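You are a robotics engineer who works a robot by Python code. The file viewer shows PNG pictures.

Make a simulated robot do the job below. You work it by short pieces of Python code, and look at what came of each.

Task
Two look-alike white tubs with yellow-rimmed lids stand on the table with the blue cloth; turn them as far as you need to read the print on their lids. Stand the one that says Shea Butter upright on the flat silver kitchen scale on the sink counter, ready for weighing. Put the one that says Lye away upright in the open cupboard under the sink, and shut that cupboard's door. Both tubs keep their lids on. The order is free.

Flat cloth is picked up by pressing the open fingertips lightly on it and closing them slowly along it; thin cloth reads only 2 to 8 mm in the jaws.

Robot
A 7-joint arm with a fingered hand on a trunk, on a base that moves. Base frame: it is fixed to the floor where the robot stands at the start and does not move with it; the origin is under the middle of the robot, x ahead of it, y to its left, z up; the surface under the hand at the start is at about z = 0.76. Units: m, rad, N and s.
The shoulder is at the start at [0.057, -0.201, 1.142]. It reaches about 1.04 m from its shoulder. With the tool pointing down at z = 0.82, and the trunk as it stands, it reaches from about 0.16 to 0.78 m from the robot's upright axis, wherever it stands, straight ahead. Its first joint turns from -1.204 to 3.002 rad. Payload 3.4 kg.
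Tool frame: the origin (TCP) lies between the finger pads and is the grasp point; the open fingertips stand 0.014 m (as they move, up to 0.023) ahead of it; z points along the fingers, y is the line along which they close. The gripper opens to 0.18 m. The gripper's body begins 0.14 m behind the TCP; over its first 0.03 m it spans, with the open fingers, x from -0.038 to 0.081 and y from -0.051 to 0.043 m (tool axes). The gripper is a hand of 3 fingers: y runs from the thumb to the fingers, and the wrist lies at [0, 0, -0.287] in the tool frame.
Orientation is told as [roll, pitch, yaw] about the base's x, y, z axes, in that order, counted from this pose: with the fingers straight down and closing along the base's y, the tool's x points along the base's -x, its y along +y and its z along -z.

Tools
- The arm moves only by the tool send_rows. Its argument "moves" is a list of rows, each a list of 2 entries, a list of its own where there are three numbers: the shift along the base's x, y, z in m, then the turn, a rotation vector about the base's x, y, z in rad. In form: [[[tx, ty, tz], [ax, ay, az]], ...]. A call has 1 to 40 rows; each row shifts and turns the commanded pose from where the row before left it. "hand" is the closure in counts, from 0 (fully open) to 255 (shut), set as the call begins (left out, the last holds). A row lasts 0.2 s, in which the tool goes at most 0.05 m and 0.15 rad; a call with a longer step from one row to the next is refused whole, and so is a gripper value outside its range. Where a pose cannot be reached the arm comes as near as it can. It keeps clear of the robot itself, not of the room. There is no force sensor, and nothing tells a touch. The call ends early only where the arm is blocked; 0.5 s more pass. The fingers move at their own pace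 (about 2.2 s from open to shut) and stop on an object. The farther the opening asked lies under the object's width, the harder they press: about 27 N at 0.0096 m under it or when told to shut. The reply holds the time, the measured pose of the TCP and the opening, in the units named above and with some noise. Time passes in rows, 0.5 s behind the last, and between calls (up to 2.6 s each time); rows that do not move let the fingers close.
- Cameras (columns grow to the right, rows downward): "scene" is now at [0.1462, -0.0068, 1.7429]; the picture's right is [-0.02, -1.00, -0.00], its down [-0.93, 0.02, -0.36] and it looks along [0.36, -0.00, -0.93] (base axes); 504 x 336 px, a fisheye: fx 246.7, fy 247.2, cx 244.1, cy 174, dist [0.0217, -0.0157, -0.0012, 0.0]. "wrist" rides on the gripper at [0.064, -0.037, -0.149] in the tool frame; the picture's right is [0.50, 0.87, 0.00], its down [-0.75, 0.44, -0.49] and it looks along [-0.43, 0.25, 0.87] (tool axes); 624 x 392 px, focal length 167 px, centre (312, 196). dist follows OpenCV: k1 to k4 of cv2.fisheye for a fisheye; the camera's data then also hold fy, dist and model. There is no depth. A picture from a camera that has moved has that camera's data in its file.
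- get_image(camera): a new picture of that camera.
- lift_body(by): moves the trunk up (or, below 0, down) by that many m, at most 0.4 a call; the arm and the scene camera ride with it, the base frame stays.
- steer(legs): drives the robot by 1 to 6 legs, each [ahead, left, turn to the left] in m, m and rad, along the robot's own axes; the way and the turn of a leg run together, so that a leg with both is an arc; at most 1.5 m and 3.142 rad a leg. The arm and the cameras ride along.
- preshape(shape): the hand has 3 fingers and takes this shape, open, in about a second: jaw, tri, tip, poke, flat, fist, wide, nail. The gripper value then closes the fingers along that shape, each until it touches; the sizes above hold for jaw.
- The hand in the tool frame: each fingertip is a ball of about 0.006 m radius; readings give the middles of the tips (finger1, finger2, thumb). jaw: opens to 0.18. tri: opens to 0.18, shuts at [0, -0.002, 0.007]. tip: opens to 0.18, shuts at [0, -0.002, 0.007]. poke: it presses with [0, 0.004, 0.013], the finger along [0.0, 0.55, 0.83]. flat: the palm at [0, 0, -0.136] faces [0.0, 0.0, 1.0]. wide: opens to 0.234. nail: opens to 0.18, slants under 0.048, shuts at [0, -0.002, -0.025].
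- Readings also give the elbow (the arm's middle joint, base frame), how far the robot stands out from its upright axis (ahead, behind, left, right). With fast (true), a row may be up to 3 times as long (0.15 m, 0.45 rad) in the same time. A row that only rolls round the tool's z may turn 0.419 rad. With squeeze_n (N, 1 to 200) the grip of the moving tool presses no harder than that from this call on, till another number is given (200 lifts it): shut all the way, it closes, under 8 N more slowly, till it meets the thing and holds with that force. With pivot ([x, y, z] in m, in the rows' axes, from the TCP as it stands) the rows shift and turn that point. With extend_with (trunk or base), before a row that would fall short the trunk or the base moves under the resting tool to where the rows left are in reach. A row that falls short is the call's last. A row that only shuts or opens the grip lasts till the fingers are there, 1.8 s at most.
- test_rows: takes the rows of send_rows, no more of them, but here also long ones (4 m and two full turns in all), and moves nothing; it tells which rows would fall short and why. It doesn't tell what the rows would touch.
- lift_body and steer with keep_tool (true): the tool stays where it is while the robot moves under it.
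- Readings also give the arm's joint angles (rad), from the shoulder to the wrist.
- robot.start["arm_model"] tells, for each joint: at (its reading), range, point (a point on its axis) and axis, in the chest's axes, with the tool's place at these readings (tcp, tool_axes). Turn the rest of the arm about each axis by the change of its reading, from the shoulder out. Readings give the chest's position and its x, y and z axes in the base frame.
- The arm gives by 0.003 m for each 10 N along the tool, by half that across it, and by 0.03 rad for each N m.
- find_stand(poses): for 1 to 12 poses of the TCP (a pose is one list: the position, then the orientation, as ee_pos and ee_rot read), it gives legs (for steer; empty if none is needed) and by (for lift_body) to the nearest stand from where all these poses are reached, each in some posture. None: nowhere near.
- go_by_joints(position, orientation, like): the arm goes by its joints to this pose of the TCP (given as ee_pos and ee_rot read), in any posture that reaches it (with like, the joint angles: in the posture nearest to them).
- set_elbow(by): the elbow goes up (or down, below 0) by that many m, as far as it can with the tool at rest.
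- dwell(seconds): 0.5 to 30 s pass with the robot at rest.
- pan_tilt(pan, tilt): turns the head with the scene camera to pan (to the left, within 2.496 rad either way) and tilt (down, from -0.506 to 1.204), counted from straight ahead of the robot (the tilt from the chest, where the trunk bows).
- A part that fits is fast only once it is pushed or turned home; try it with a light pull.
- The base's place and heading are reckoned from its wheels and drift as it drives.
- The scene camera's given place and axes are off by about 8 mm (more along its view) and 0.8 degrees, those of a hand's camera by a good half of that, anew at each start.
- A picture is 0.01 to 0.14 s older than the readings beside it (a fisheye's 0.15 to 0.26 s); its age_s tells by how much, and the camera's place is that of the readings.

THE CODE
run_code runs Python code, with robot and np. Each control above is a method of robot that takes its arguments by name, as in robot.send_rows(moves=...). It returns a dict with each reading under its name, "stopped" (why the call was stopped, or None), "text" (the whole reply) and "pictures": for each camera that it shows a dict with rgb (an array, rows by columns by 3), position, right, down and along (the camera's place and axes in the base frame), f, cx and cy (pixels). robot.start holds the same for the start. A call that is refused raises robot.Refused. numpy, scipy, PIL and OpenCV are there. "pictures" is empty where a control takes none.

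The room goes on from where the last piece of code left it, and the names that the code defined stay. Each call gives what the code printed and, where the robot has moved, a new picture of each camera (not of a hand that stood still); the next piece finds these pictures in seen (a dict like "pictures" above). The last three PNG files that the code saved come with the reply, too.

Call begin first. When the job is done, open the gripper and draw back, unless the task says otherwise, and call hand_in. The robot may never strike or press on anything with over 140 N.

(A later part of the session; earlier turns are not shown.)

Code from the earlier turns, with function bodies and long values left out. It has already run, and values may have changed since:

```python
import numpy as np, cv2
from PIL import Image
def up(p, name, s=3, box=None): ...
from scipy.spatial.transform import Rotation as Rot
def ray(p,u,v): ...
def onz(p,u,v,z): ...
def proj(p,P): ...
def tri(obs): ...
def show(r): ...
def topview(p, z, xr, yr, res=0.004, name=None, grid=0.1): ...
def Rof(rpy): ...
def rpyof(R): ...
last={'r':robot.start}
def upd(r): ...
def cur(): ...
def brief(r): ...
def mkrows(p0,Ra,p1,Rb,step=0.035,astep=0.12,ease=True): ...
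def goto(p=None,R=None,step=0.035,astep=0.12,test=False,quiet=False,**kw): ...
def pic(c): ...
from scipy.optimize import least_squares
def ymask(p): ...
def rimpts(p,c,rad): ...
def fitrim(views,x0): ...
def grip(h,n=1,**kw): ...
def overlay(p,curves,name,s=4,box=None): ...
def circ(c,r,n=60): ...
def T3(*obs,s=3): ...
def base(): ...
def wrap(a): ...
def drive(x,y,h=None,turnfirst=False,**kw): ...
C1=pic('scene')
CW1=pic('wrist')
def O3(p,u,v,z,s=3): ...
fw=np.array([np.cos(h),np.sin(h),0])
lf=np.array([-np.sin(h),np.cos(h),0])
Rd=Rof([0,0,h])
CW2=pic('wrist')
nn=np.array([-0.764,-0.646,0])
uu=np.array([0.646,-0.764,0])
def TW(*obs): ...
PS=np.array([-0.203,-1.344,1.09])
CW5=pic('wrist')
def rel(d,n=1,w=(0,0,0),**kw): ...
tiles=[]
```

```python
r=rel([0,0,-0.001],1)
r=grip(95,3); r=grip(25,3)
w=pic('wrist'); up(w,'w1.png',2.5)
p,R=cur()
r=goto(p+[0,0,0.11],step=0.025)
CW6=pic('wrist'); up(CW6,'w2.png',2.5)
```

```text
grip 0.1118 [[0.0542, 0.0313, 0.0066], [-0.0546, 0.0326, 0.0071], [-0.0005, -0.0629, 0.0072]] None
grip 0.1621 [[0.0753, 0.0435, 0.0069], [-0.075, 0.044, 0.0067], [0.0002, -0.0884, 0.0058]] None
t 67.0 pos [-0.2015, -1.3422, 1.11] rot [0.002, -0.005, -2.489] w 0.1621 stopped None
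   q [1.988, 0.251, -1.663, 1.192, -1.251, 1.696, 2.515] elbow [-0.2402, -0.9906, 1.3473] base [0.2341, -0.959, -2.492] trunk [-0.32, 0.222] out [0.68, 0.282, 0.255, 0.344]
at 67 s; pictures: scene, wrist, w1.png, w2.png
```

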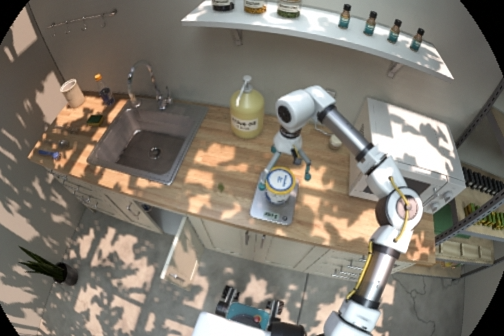

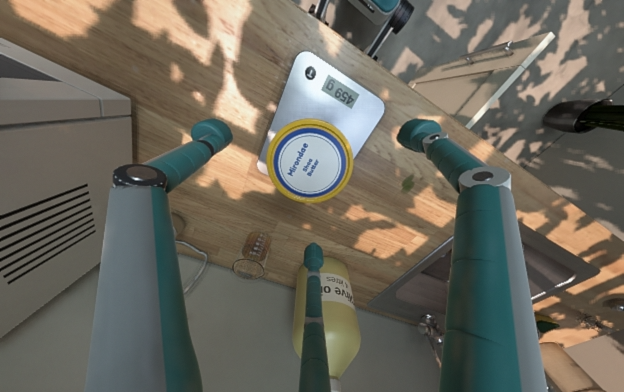

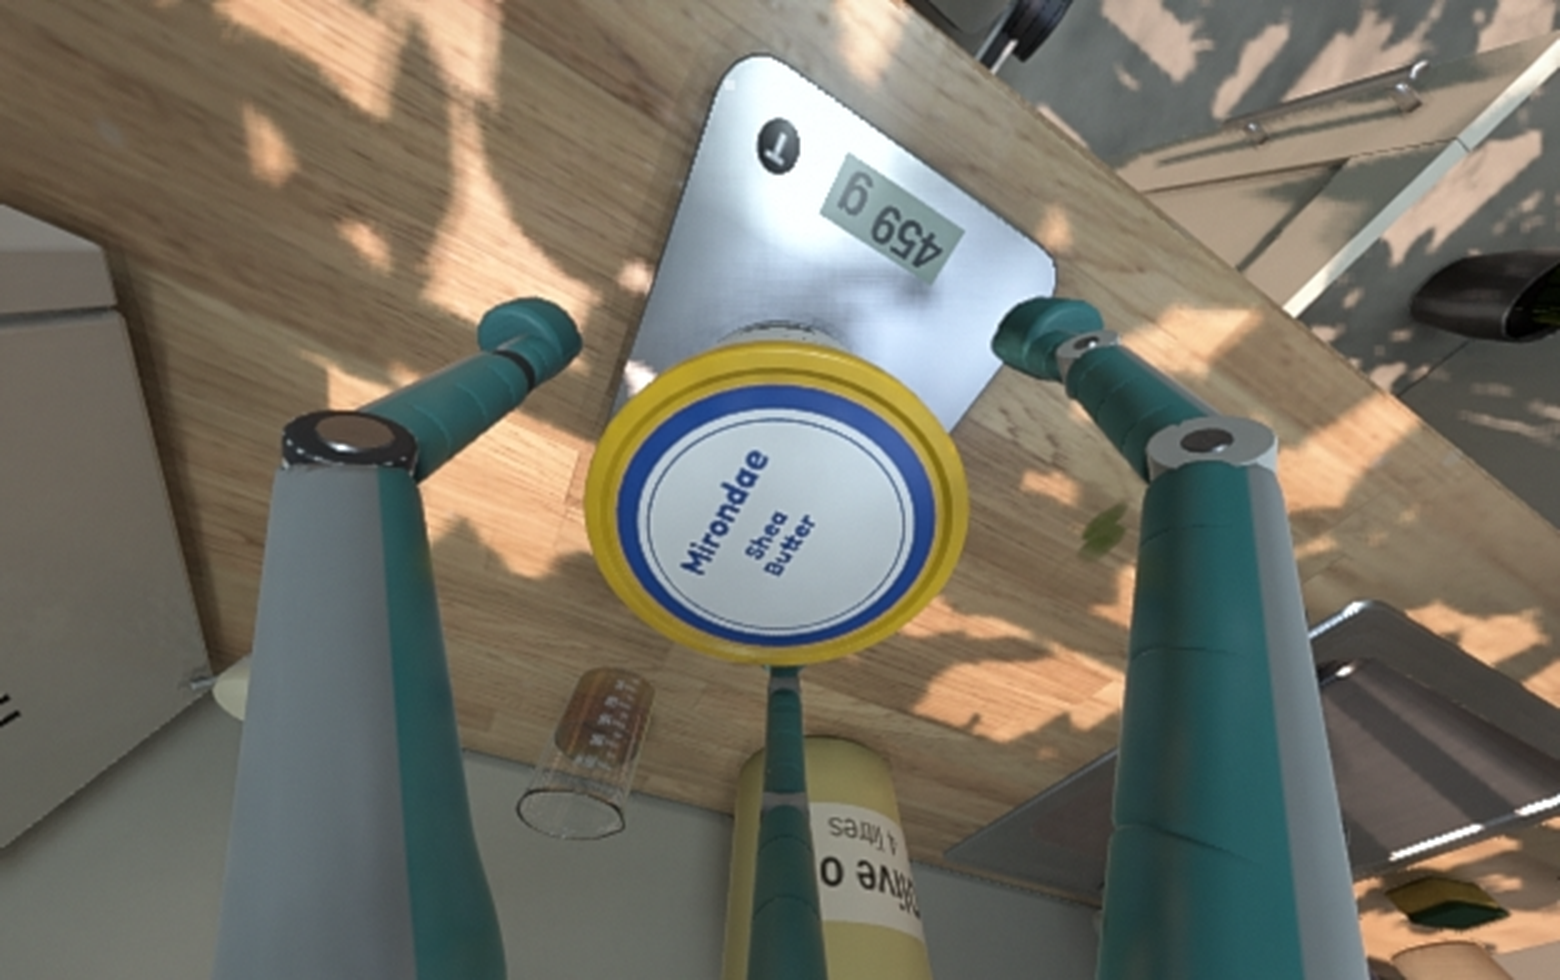

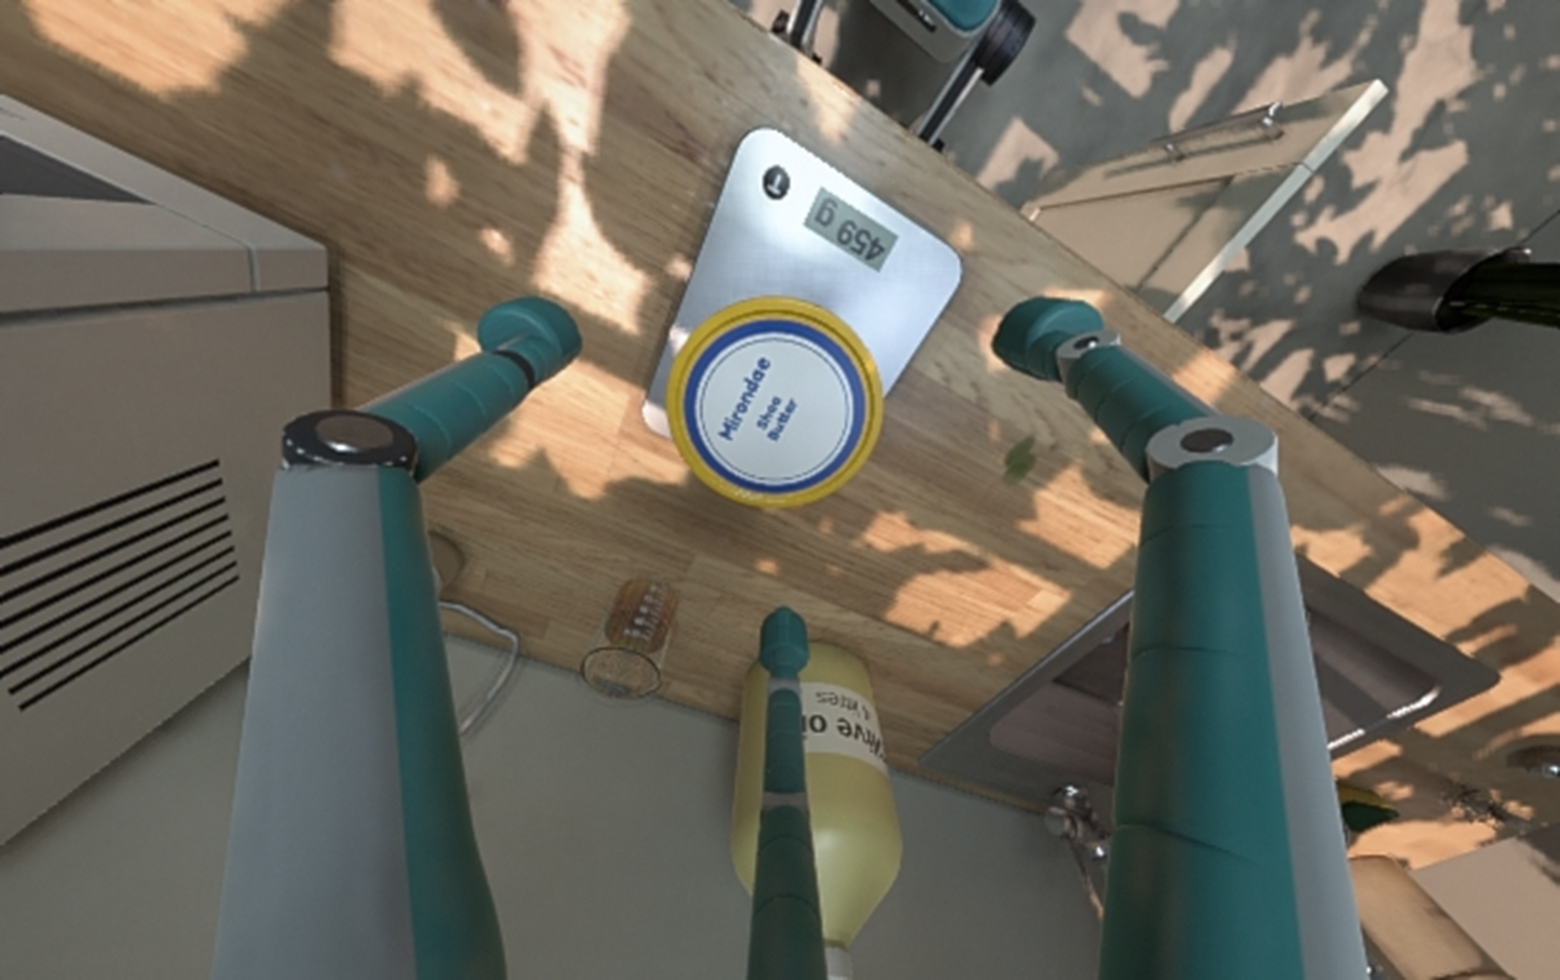

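```python
p,R=cur()
r=goto(p-0.13*fw-0.03*lf+[0,0,0.01])
b=base()
for o in [((CW1,840,150),(CW2,765,178)),((CW1,962,238),(CW2,880,262))]:
    for pp,u_,v_ in o:
        X=O3(pp,u_,v_,0.04,2.5); d=X-np.array([b[0],b[1],0]); print('wheel front',d@fw,d@lf)
# counter edge direction
e=[O3(CW6,715,0,0.913,2.5),O3(CW6,1540,598,0.913,2.5)]; d=e[1]-e[0]; print(np.arctan2(d[1],d[0]),e)
e=[O3(CW2,160,0,0.913,2.5),O3(CW2,1558,768,0.913,2.5)]; d=e[1]-e[0]; print(np.arctan2(d[1],d[0]),e)
e=[O3(C1,85,475,0.913),O3(C1,1195,778,0.913)]; d=e[1]-e[0]; print(np.arctan2(d[1],d[0]),e)
ANG=-0.88
def setroom(a):
    global ANG,uu,nn
    ANG=a; uu=np.array([np.cos(a),np.sin(a),0]); nn=np.array([np.sin(a),-np.cos(a),0])
setroom(-0.88)
def toroom(P): P=np.array(P,float); return np.array([P[0]*uu[0]+P[1]*uu[1],P[0]*nn[0]+P[1]*nn[1],P[2] if len(P)>2 else 0])
def fromroom(U,N,z=0): return U*uu+N*nn+np.array([0,0,z])
def planeview(p,o,ax,ay,xr,yr,res,name=None,grid=0.1):
    # image right = ax, image up = ay ; coordinates from o
    xs=np.arange(xr[0],xr[1],res*np.sign(xr[1]-xr[0])); ys=np.arange(yr[1],yr[0],-res)
    X,Y=np.meshgrid(xs,ys)
    P=np.array(o,float)+X.reshape(-1,1)*np.array(ax)+Y.reshape(-1,1)*np.array(ay)
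    uv=proj(p,P).astype(np.float32)
    if p.get('model')!='fisheye':
        bad=((P-np.array(p['position']))@np.array(p['along']))<0.01; uv[bad]=-10
    im=np.ascontiguousarray(cv2.remap(np.asarray(p['rgb']).astype(np.uint8),uv[:,0].reshape(X.shape),uv[:,1].reshape(X.shape),cv2.INTER_CUBIC))
    ov=im.copy()
    for x in np.arange(np.ceil(min(xr)/grid)*grid,max(xr),grid):
        j=int(round(abs(x-xr[0])/res)); cv2.line(ov,(j,0),(j,im.shape[0]),(255,0,0),1); cv2.putText(im,'%.2f'%x,(j+2,12),0,0.4,(255,255,0),1);cv2.putText(ov,'%.2f'%x,(j+2,12),0,0.4,(255,255,0),1)
    for y in np.arange(np.ceil(yr[0]/grid)*grid,yr[1],grid):
        i=int(round((yr[1]-y)/res)); cv2.line(ov,(0,i),(im.shape[1],i),(255,0,0),1); cv2.putText(im,'%.2f'%y,(2,i-2),0,0.4,(255,255,0),1);cv2.putText(ov,'%.2f'%y,(2,i-2),0,0.4,(255,255,0),1)
    im=cv2.addWeighted(im,0.7,ov,0.3,0)
    if name: Image.fromarray(im).save(name)
    return im
def roomtop(p,z,Ur,Nr,res,name,grid=0.1): return planeview(p,[0,0,z],uu,nn,(max(Ur),min(Ur)),Nr,res,name,grid)
r=upd(robot.pan_tilt(pan=1.2,tilt=1.1))
C3=pic('scene'); roomtop(C3,0.0,(0,2.8),(-1.0,1.4),0.003,'t1.png',0.2); up(C3,'s1.png',3)
print(toroom([b[0],b[1],0]))
```

```text
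t 68.7 pos [-0.1182, -1.2407, 1.1211] rot [0.002, -0.007, -2.489] w 0.1621 stopped None
   q [2.058, 0.438, -1.618, 1.681, -1.175, 1.663, 2.822] elbow [-0.2625, -0.9195, 1.3647] base [0.2342, -0.959, -2.492] trunk [-0.32, 0.222] out [0.556, 0.283, 0.255, 0.407]
wheel front 0.24215795222115977 -0.16214774701742096
wheel front 0.23450882119662372 -0.14012671027177945
wheel front 0.23184326968727534 0.20654465103490538
wheel front 0.23851061137479077 0.20611029010005366
-0.8745341704780039 [array([-0.15979028, -1.14411922,  0.913     ]), array([ 0.47826152, -1.90741326,  0.913     ])]
-0.8784769140376384 [array([-0.36268183, -0.87507487,  0.913     ]), array([ 0.83556836, -2.32006779,  0.913     ])]
2.2563643264818634 [array([ 0.87441957, -2.41527823,  0.913     ]), array([-0.44910915, -0.79709882,  0.913     ])]
[0.88835938 0.4305209  0.        ]
at 70 s; pictures: scene, wrist, t1.png, s1.png
```

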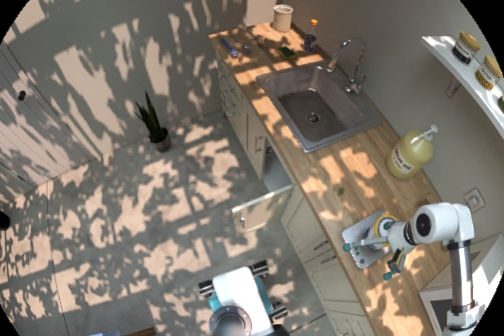

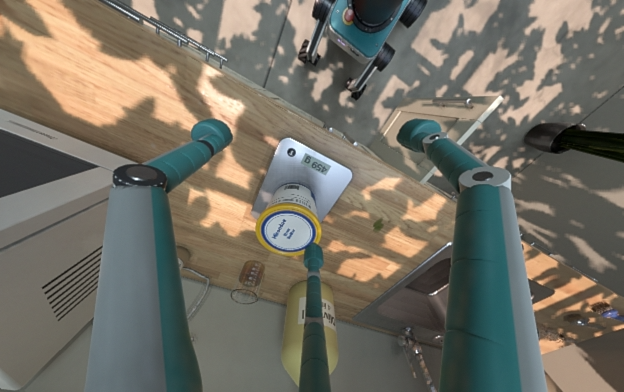

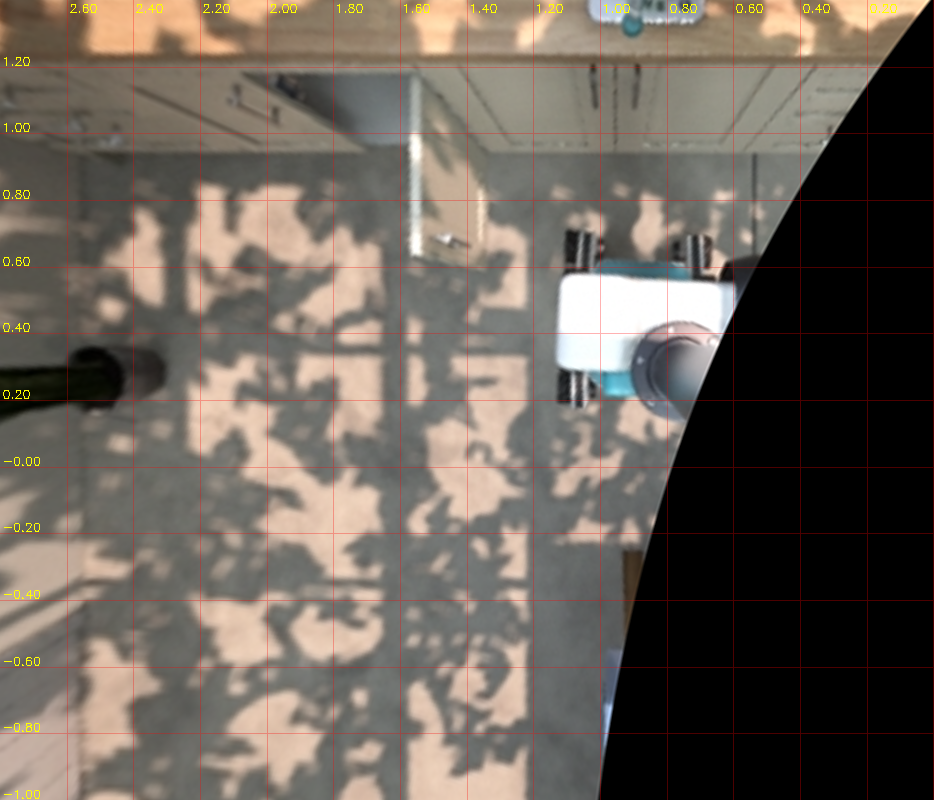

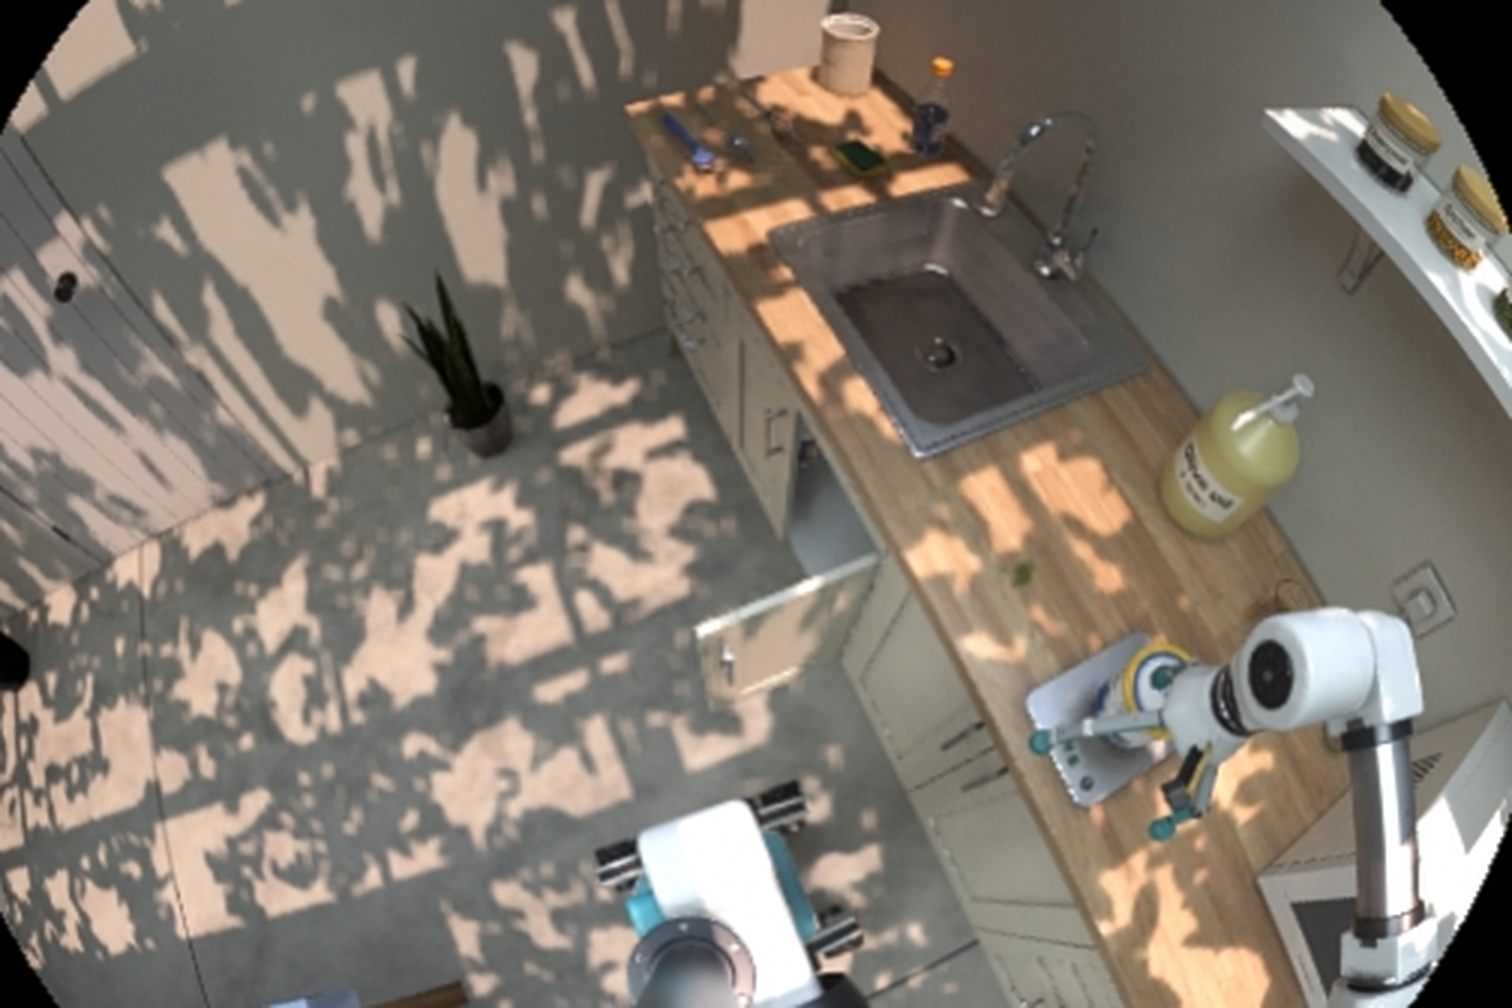

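```python
HN=ANG-np.pi/2
def rdrive(U,N,h=None,**kw):
    P=fromroom(U,N); r=drive(P[0],P[1],h,**kw); b=base(); print('   room',np.round(toroom([b[0],b[1],0]),3),'dh',round(wrap(b[2]-HN),3)); return r
r=rdrive(0.89,0.18,HN)
r=rdrive(1.55,0.15)
r=rdrive(1.55,-0.15)
r=upd(robot.pan_tilt(pan=0.0,tilt=0.8))
D1=pic('scene'); up(D1,'s1.png',3)
DW1=pic('wrist'); up(DW1,'w1.png',2.5)
```

```text
t 72.8 pos [0.0886, -1.0936, 1.1211] rot [-0.001, -0.001, -2.448] w 0.1621 stopped None
   q [2.058, 0.44, -1.618, 1.681, -1.173, 1.663, 2.82] elbow [-0.0675, -0.7772, 1.3654] base [0.4291, -0.8045, -2.45] trunk [-0.321, 0.221] out [0.556, 0.286, 0.257, 0.408]
   room [0.893 0.182 0.   ] dh 0.001
t 77.1 pos [0.528, -1.5739, 1.1198] rot [-0.008, -0.004, -2.447] w 0.1621 stopped None
   q [2.058, 0.435, -1.618, 1.679, -1.173, 1.663, 2.82] elbow [0.3673, -1.2541, 1.3642] base [0.8625, -1.279, -2.447] trunk [-0.321, 0.221] out [0.556, 0.288, 0.26, 0.397]
   room [1.535 0.15  0.   ] dh 0.004
t 80.0 pos [0.7506, -1.3865, 1.1202] rot [0.007, -0.002, -2.45] w 0.1621 stopped None
   q [2.058, 0.442, -1.618, 1.681, -1.173, 1.663, 2.82] elbow [0.6, -1.0736, 1.3633] base [1.0916, -1.1007, -2.45] trunk [-0.321, 0.221] out [0.556, 0.291, 0.26, 0.413]
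   room [ 1.544 -0.14   0.   ] dh 0.001
at 82 s; pictures: scene, wrist, s1.png, w1.png
```

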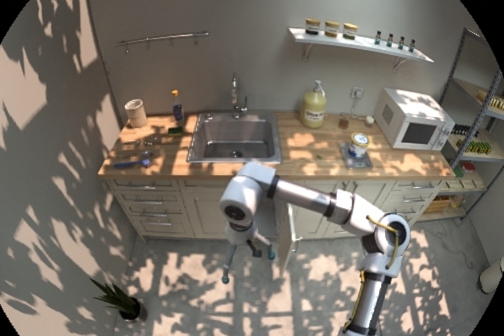

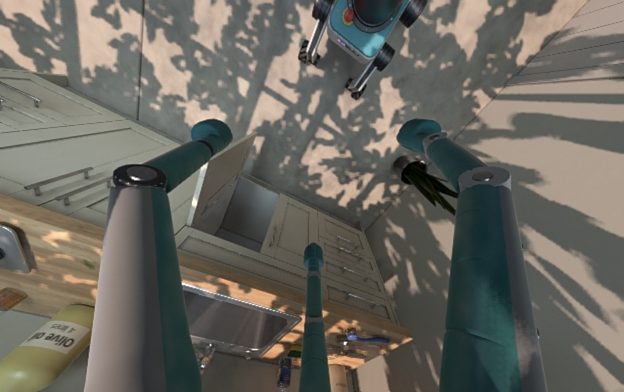

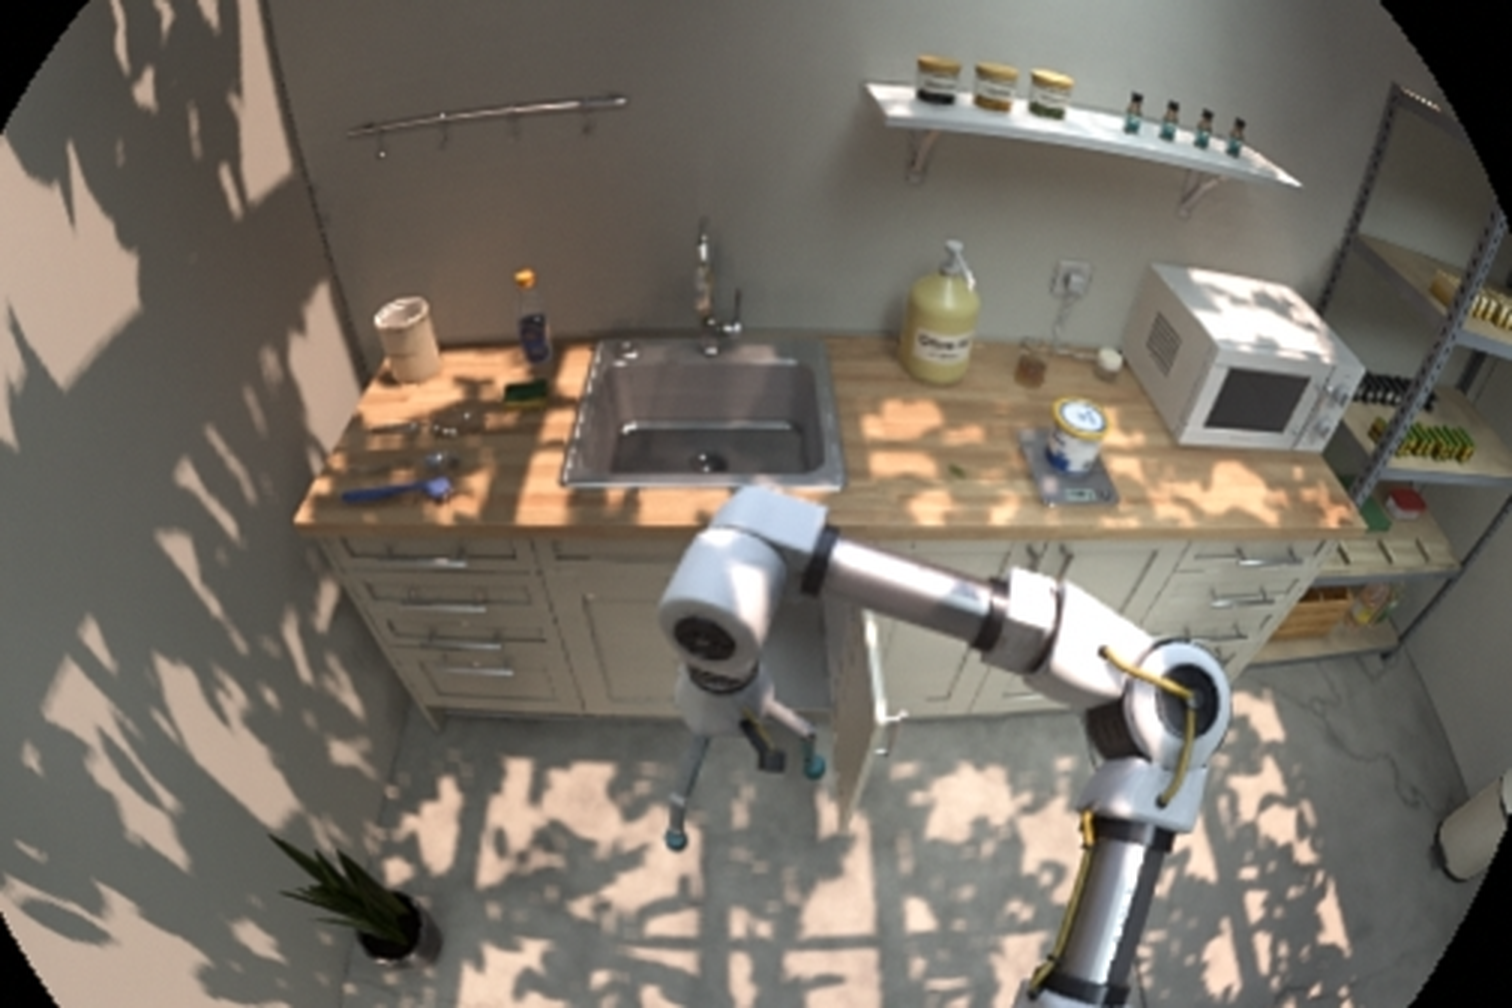

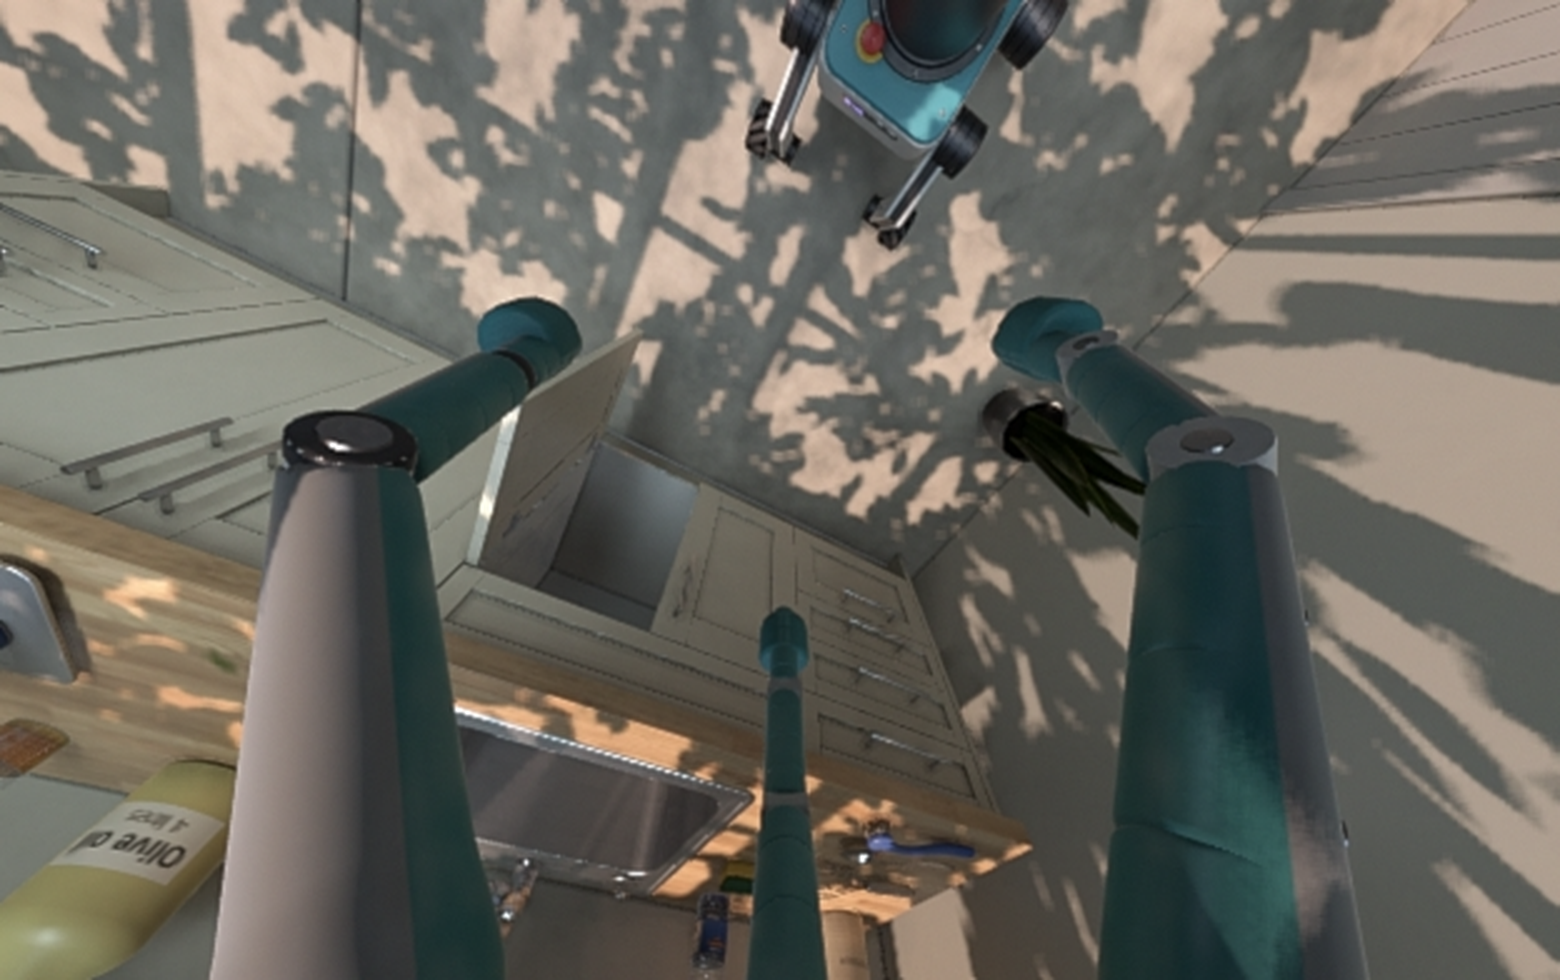

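```python
r=upd(robot.lift_body(by=-0.32)); print(r['text'])
D2=pic('scene'); up(D2,'s1.png',3)
DW2=pic('wrist'); up(DW2,'w1.png',2.5)
```

```text
t: 86.4
ee_pos: [0.7531, -1.3907, 0.8014]
ee_rot: [0.001, -0.005, -2.45]
gripper_width: 0.1621
shape: jaw
fingertips: [[0.0753, 0.0435, 0.0069], [-0.0755, 0.0444, 0.0072], [0.0002, -0.0884, 0.0058]]
joint angles: [2.944, 0.464, -1.815, 2.073, -0.894, 1.384, 3.025]
elbow: [0.5351, -1.1121, 1.1373]
trunk travel left (down, up): [-0.001, 0.541]
robot x, y, heading: [1.0916, -1.1008, -2.45]
stands out: [0.596, 0.289, 0.26, 0.42]
chest position: [0.961, -1.2073, 0.8964]
chest axes: [[-0.641, -0.5318, -0.5535], [0.637, -0.7708, 0.0028], [-0.4282, -0.3508, 0.8329]]
head pan, tilt: [0.002, 0.798]
at 86 s; pictures: scene, wrist, s1.png, w1.png
```

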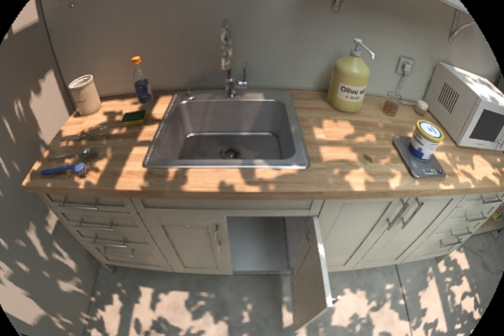

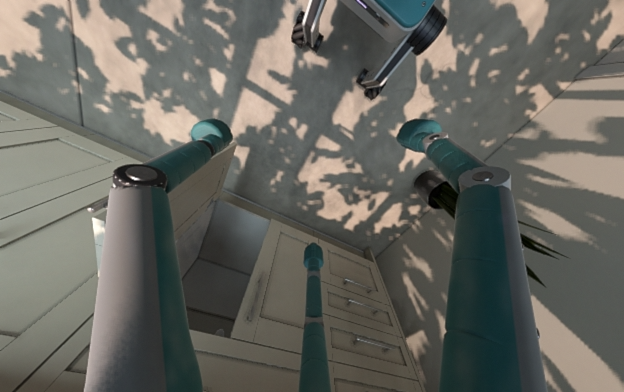

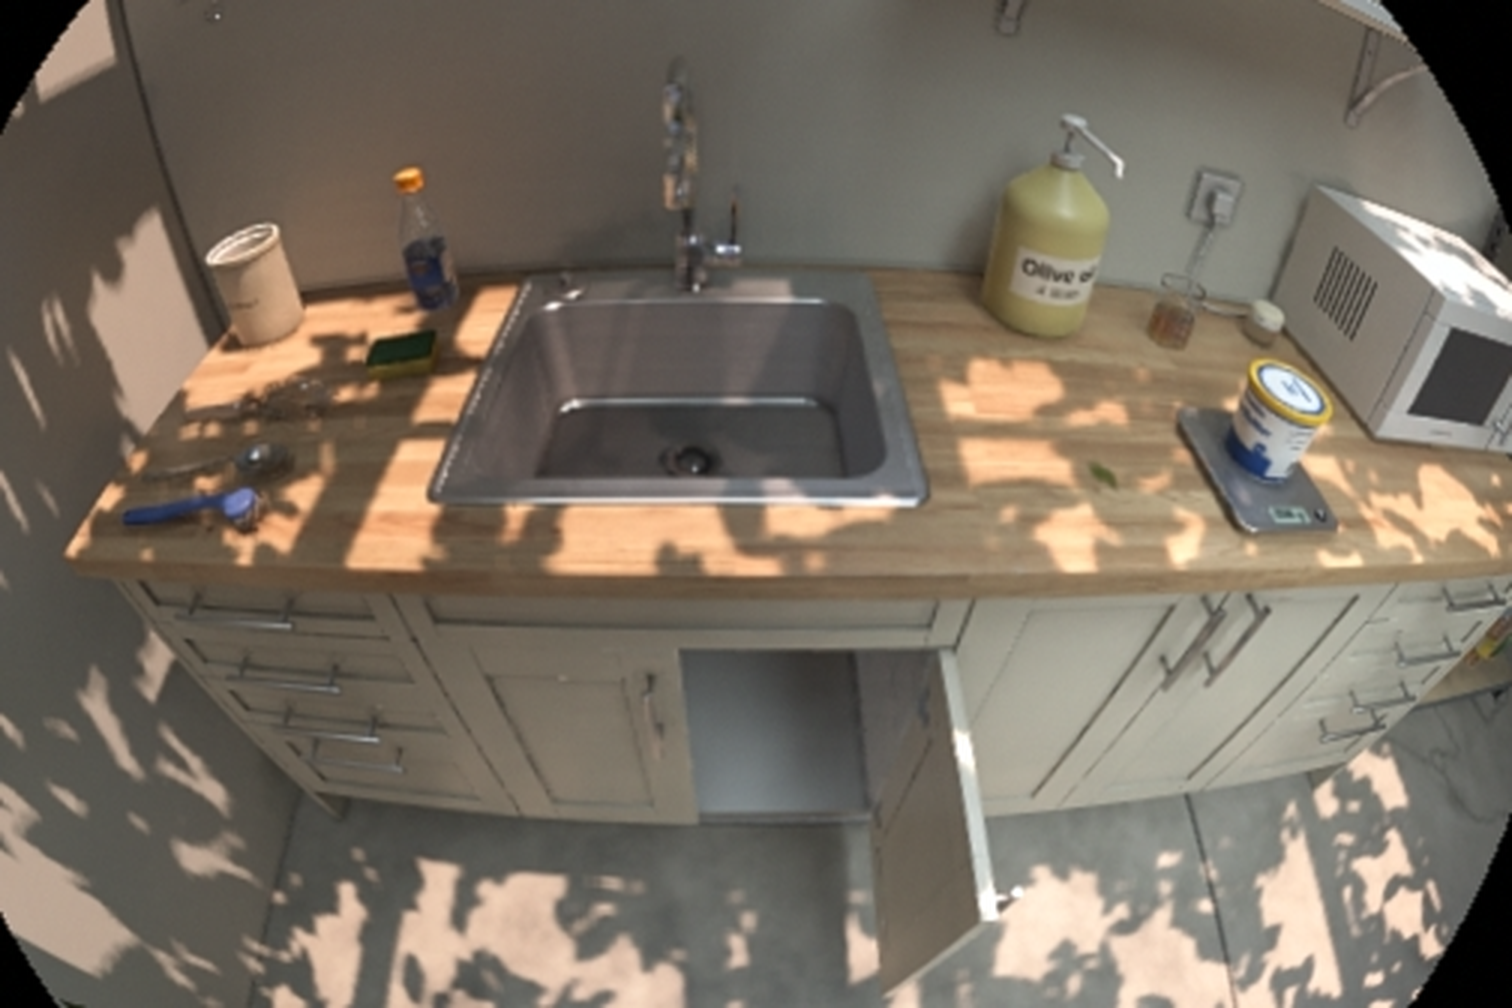

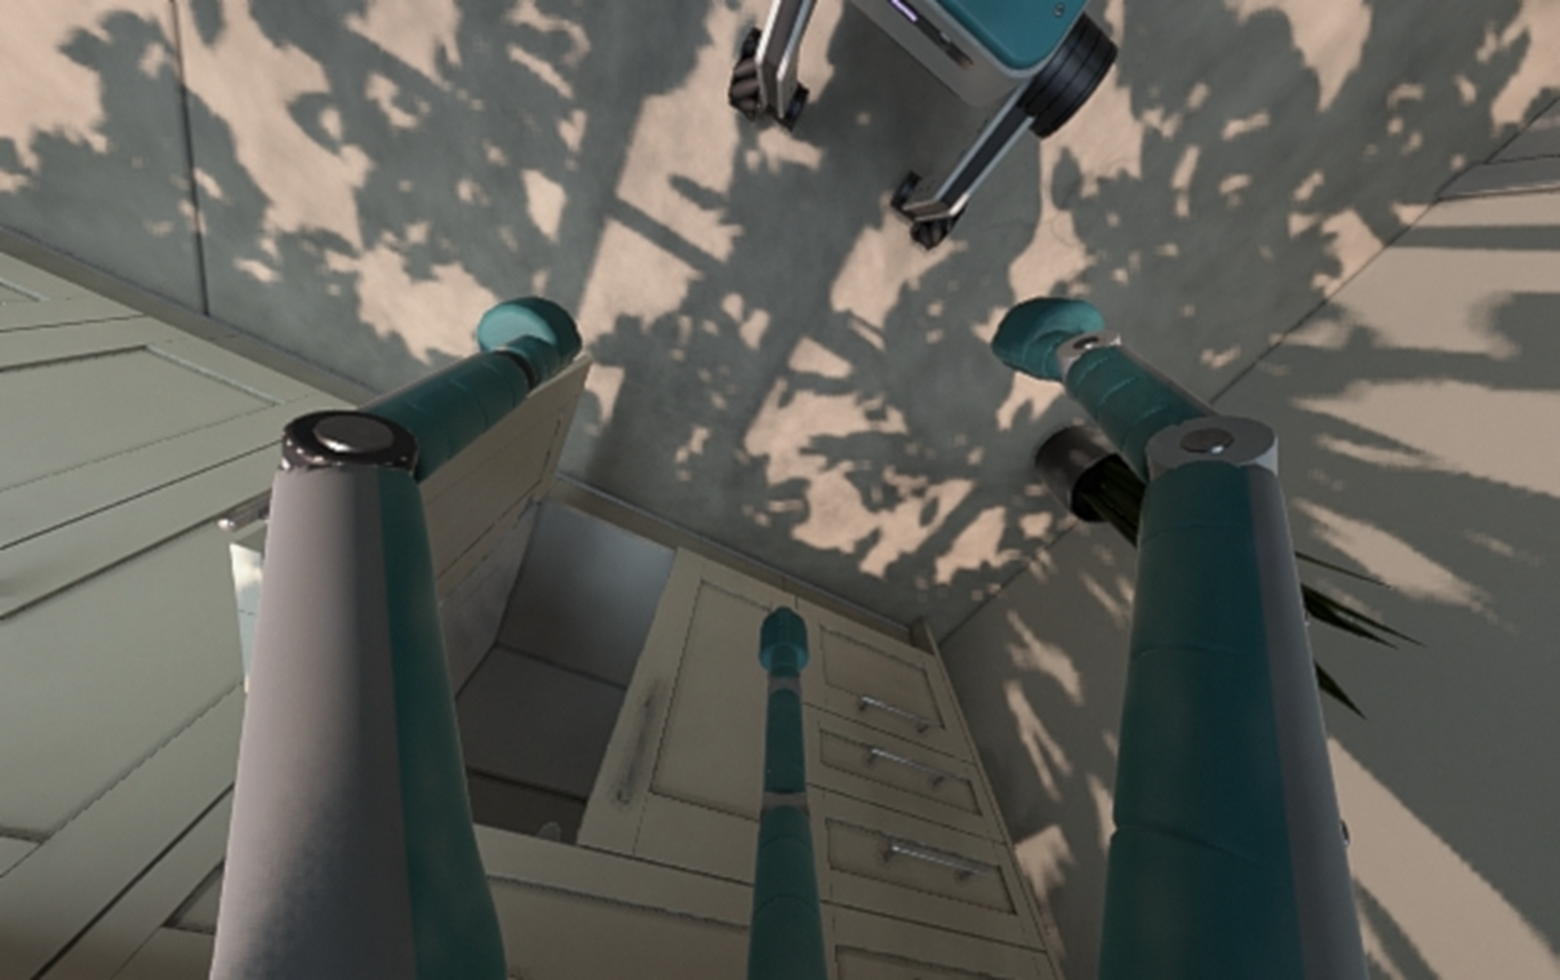

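```python
def TM(name,*obs):
    o=[]
    for p,u,v in obs:
        s=3 if p.get('model')=='fisheye' else 2.5
        o.append((p,(u+0.5)/s-0.5,(v+0.5)/s-0.5))
    X,e=tri(o); print(name,np.round(toroom(X),3),[x.tolist() for x in e]); return X
TM('bl',(D2,698,823),(DW1,700,484),(DW2,678,548))
TM('tl',(D2,679,649),(DW1,650,630),(DW2,576,845))
TM('floor fr',(D2,872,815),(DW1,603,440),(DW2,549,497))
TM('floor br',(DW1,552,569),(DW2,496,644))
TM('door ob',(D2,884,995),(DW1,640,334),(DW2,590,360),(D1,843,828))
TM('door ot',(D2,982,920),(DW2,231,545),(D1,877,722))
TM('counter corner',(D2,66,552),(D1,294,517),(DW1,1030,848))
print(toroom(D2['position']),toroom(D1['position']), toroom(last['r']['chest position']))
planeview(D2,fromroom(0,0.90),uu,[0,0,1],(2.2,0.9),(0,1.0),0.0015,'t1.png',0.1)
im=np.asarray(DW2['rgb']).astype(float); im=255*(im/255)**0.6
Image.fromarray(im.astype(np.uint8)).crop((150,170,330,380)).resize((900,1050),Image.LANCZOS).save('w1.png')
```

```text
bl [1.612 0.914 0.126] [[-0.1, 0.4], [-0.2, 0.5], [-0.1, -0.3]]
tl [1.61  0.903 0.72 ] [[-0.7, 1.3], [-0.6, 1.5], [-0.4, -1.4]]
floor fr [1.297 0.922 0.13 ] [[-1.8, 0.6], [-1.2, 0.4], [-0.6, -0.8]]
floor br [1.309 1.434 0.168] [[-0.1, -0.1], [0.1, 0.1]]
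door ob [1.294 0.58  0.158] [[0.6, -0.3], [-1.0, 0.8], [-1.3, 1.9], [-1.0, 2.6]]
door ot [1.296 0.571 0.729] [[2.3, -0.1], [5.9, 4.9], [0.4, 1.1]]
counter corner [2.419 0.872 0.918] [[-0.1, 0.1], [-1.0, 2.0], [-2.0, 2.2]]
[1.5415235  0.41542404 1.4457    ] [ 1.53820965 -0.02896955  1.8456    ] [1.5428153  0.02855251 0.8964    ]
at 86 s; pictures: t1.png, w1.png
```

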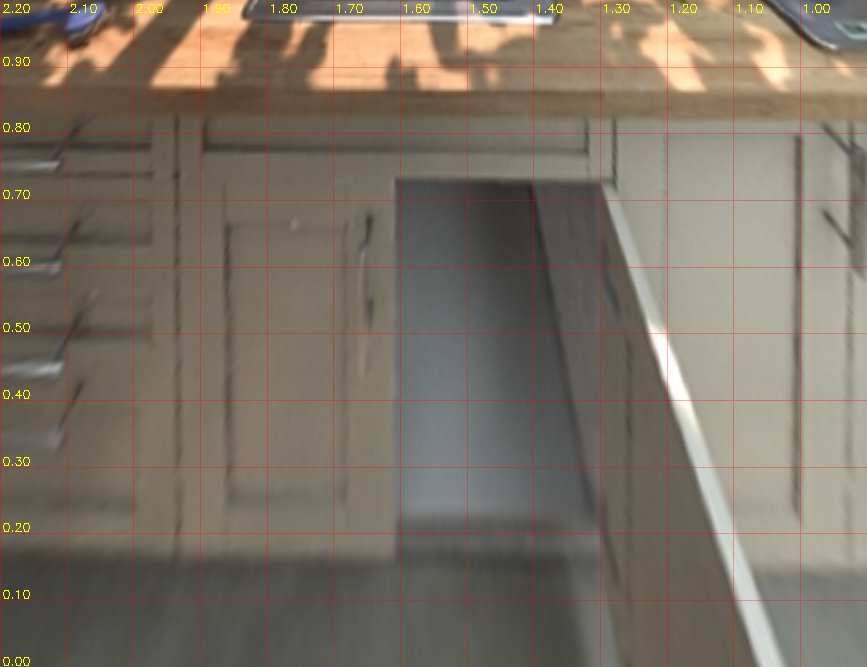

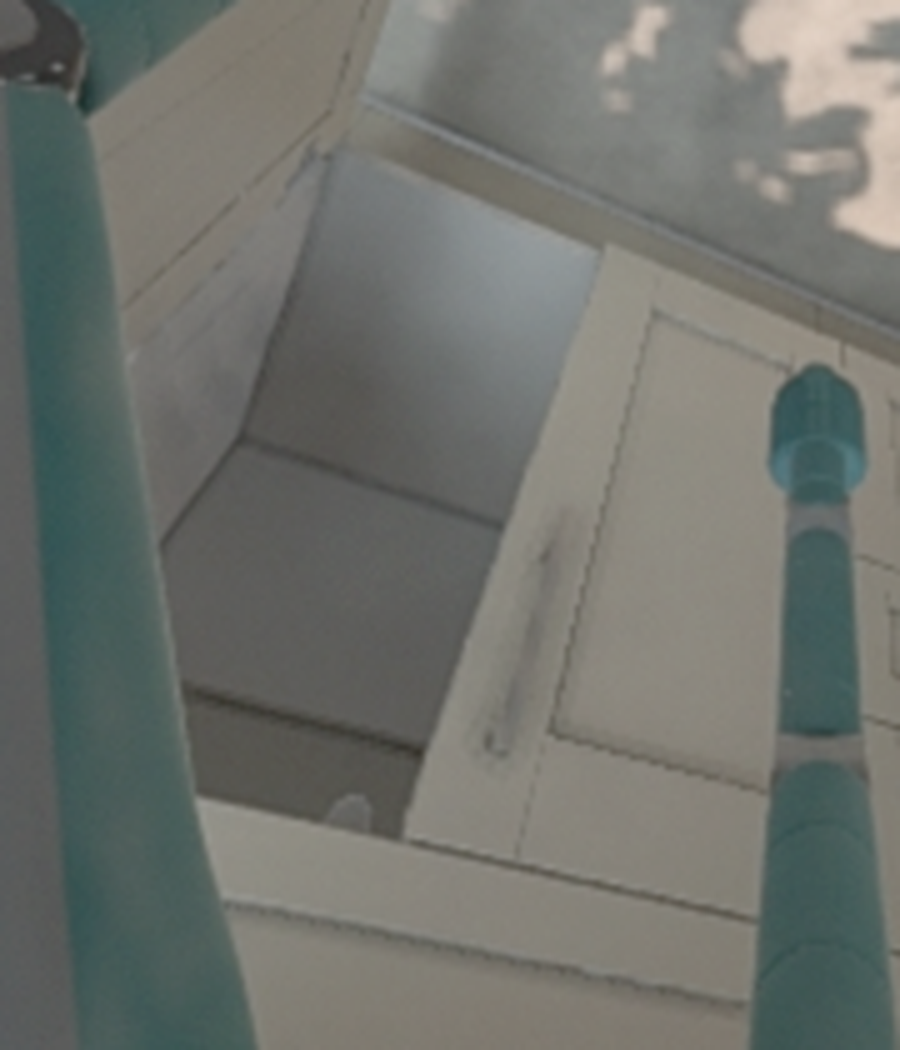

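```python
AM=robot.start['arm_model']; q_at=np.array(AM['at']); QR=np.array(AM['range']); JP=np.array(AM['point']); JA=np.array(AM['axis']); JA/=np.linalg.norm(JA,axis=1)[:,None]
TCP0=np.array(AM['tcp']); TA0=np.array(AM['tool_axes']).T
def rodr(a,t):
    K=np.array([[0,-a[2],a[1]],[a[2],0,-a[0]],[-a[1],a[0],0]]); return np.eye(3)+np.sin(t)*K+(1-np.cos(t))*K@K
def fk(q,cp,cR):
    R=cR.copy(); t=cp.copy(); pts=[]; axs=[]
    for i in range(7):
        pts.append(R@JP[i]+t); axs.append(R@JA[i])
        Ri=rodr(JA[i],q[i]-q_at[i]); t=t+R@(JP[i]-Ri@JP[i]); R=R@Ri
    return R@TCP0+t,R@TA0,np.array(pts),np.array(axs)
def chest(r=None):
    r=r or last['r']; return np.array(r['chest position'],float),np.array(r['chest axes'],float).T
r=last['r']; cp,cR=chest()
p,R,pts,axs=fk(np.array(r['joint angles']),cp,cR); print(p,r['ee_pos'],rpyof(R),r['ee_rot'],pts[3],r['elbow'])
b=base()
def Rz(a): return Rot.from_euler('z',a).as_matrix()
LOWp=Rz(-b[2])@(cp-[b[0],b[1],0]); LOWR=Rz(-b[2])@cR; print(LOWp,LOWR)
def chest_at(U,N,h,cpl=None,cRl=None):
    cpl=LOWp if cpl is None else cpl; cRl=LOWR if cRl is None else cRl
    return fromroom(U,N)+Rz(h)@cpl,Rz(h)@cRl
def spheres(q,cp,cR,hand=0.10):
    p,R,pts,axs=fk(q,cp,cR); S=[]
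    def seg(a,b,r,n=5):
        for t in np.linspace(0,1,n): S.append(np.r_[a+(b-a)*t,r])
    seg(pts[1],pts[2],0.075,2); seg(pts[2],pts[3],0.055); seg(pts[3]-0.03*axs[3],pts[3]+0.03*axs[3],0.07,2)
    wj=pts[4]+axs[4]*((pts[5]-pts[4])@axs[4])
    seg(pts[3],pts[4],0.06,3); seg(pts[4],wj,0.045); seg(wj,pts[5]+(pts[5]-wj)*0.3,0.055,3)
    seg(pts[5],p-0.15*R[:,2],0.05,4)
    S.append(np.r_[p+R@np.array([0.064,-0.037,-0.15]),0.03])
    return np.array(S)
def sdbox(P,lo,hi):
    d=np.maximum(np.array(lo)-P,P-np.array(hi)); return np.linalg.norm(np.maximum(d,0),axis=1)+np.minimum(d.max(1),0)
BOX={'top':([0,0.90,0.72],[2.42,1.5,0.88]),'ctop':([0,0.87,0.875],[2.42,1.5,0.92]),'right':([0,0.90,0],[1.30,1.5,0.88]),'left':([1.61,0.86,0],[2.42,0.925,0.88]),
     'floor':([0,0.92,0],[2.42,1.5,0.16]),'door':([1.24,0.57,0.12],[1.30,0.92,0.73])}
def clear(S,detail=False):
    P=np.stack([S[:,:3]@uu,S[:,:3]@nn,S[:,2]],1)
    D={k:sdbox(P,*v)-S[:,3] for k,v in BOX.items()}
    if detail: return {k:(round(v.min(),3),int(v.argmin())) for k,v in D.items()}
    return np.min(list(D.values()),0)
def ik(p,R,cp,cR,q0,wc=0.0,want=0.08,wq=0.01):
    def f(q):
        pp,RR,_,_=fk(q,cp,cR)
        e=[(pp-p)*10,Rot.from_matrix(RR@R.T).as_rotvec()*3,wq*(q-q0)]
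        if wc: e.append(wc*np.maximum(0,want-clear(spheres(q,cp,cR))))
        return np.concatenate(e)
    s=least_squares(f,np.clip(q0,QR[:,0]+0.06,QR[:,1]-0.06),bounds=(QR[:,0]+0.05,QR[:,1]-0.05),max_nfev=60)
    pp,RR,_,_=fk(s.x,cp,cR)
    return s.x,np.linalg.norm(pp-p),np.linalg.norm(Rot.from_matrix(RR@R.T).as_rotvec())
import time; t0=time.time()
tgt=fromroom(1.46,1.03,0.23)
for U in [1.55,1.65,1.75]:
  for N in [0.25,0.32,0.40]:
    cp2,cR2=chest_at(U,N,HN)
    q,e,ea=ik(tgt,Rof([0,0,HN-0.5]),cp2,cR2,np.array([1.4,0.3,-1.6,0.9,-1.5,1.0,2.0]),wc=1.0)
    print(U,N,np.round(q,2),round(e,4),round(ea,3),clear(spheres(q,cp2,cR2),True))
print(time.time()-t0)
```

```text
[ 0.75882322 -1.39224538  0.80360622] [0.7531, -1.3907, 0.8014] [-6.17257577e-05 -1.06374803e-02 -2.44889866e+00] [0.001, -0.005, -2.45] [ 0.53477437 -1.11674831  1.13707025] [0.5351, -1.1121, 1.1373]
[ 0.16851414 -0.00126244  0.8964    ] [[ 8.32881502e-01  9.51723577e-04  5.53540880e-01]
 [ 8.01806834e-04  9.99950366e-01 -2.89372153e-03]
 [-5.53500000e-01  2.80000000e-03  8.32900000e-01]]
1.55 0.25 [ 1.62 -0.03 -1.62  0.08 -1.61  1.08  2.22] 0.0178 0.051 {'top': (np.float64(0.035), 11), 'ctop': (np.float64(0.114), 8), 'right': (np.float64(0.027), 11), 'left': (np.float64(0.12), 19), 'floor': (np.float64(0.161), 23), 'door': (np.float64(0.018), 11)}
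1.55 0.32 [ 1.94  0.21 -2.47  0.98 -1.14  0.69  2.74] 0.0023 0.005 {'top': (np.float64(-0.069), 10), 'ctop': (np.float64(0.005), 8), 'right': (np.float64(-0.057), 10), 'left': (np.float64(0.106), 19), 'floor': (np.float64(0.169), 23), 'door': (np.float64(-0.047), 10)}
1.55 0.4 [ 1.3   0.53 -1.22  1.37 -2.27  1.29  2.87] 0.005 0.015 {'top': (np.float64(0.022), 8), 'ctop': (np.float64(0.151), 4), 'right': (np.float64(-0.068), 11), 'left': (np.float64(0.108), 19), 'floor': (np.float64(0.172), 23), 'door': (np.float64(-0.062), 11)}
1.65 0.25 [ 1.85  0.25 -2.52  0.63 -0.81  0.79  2.27] 0.0053 0.013 {'top': (np.float64(-0.022), 11), 'ctop': (np.float64(0.061), 8), 'right': (np.float64(0.011), 11), 'left': (np.float64(0.109), 19), 'floor': (np.float64(0.167), 23), 'door': (np.float64(-0.02), 7)}
1.65 0.32 [ 1.92  0.43 -2.37  1.04 -1.25  0.7   2.62] 0.0019 0.007 {'top': (np.float64(-0.048), 10), 'ctop': (np.float64(0.004), 8), 'right': (np.float64(-0.038), 10), 'left': (np.float64(0.105), 19), 'floor': (np.float64(0.17), 23), 'door': (np.float64(-0.037), 10)}
1.65 0.4 [ 1.77  0.65 -2.    1.35 -1.79  0.87  2.92] 0.0026 0.009 {'top': (np.float64(-0.064), 8), 'ctop': (np.float64(0.029), 8), 'right': (np.float64(-0.077), 11), 'left': (np.float64(0.104), 19), 'floor': (np.float64(0.171), 23), 'door': (np.float64(-0.064), 10)}
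1.75 0.25 [ 1.67  0.45 -1.84  0.52 -1.38  0.97  2.14] 0.0052 0.015 {'top': (np.float64(0.026), 11), 'ctop': (np.float64(0.104), 8), 'right': (np.float64(0.042), 11), 'left': (np.float64(0.112), 19), 'floor': (np.float64(0.168), 23), 'door': (np.float64(0.026), 11)}
1.75 0.32 [ 1.89  0.59 -2.34  0.99 -1.2   0.7   2.39] 0.0028 0.007 {'top': (np.float64(-0.041), 11), 'ctop': (np.float64(0.015), 8), 'right': (np.float64(-0.007), 11), 'left': (np.float64(0.107), 19), 'floor': (np.float64(0.168), 23), 'door': (np.float64(-0.019), 7)}
1.75 0.4 [ 1.83  0.79 -2.13  1.31 -1.64  0.75  2.69] 0.0024 0.008 {'top': (np.float64(-0.051), 10), 'ctop': (np.float64(0.006), 8), 'right': (np.float64(-0.049), 10), 'left': (np.float64(0.104), 19), 'floor': (np.float64(0.171), 23), 'door': (np.float64(-0.051), 10)}
3.133502960205078
at 86 s; pictures: none, as the robot has not moved
```

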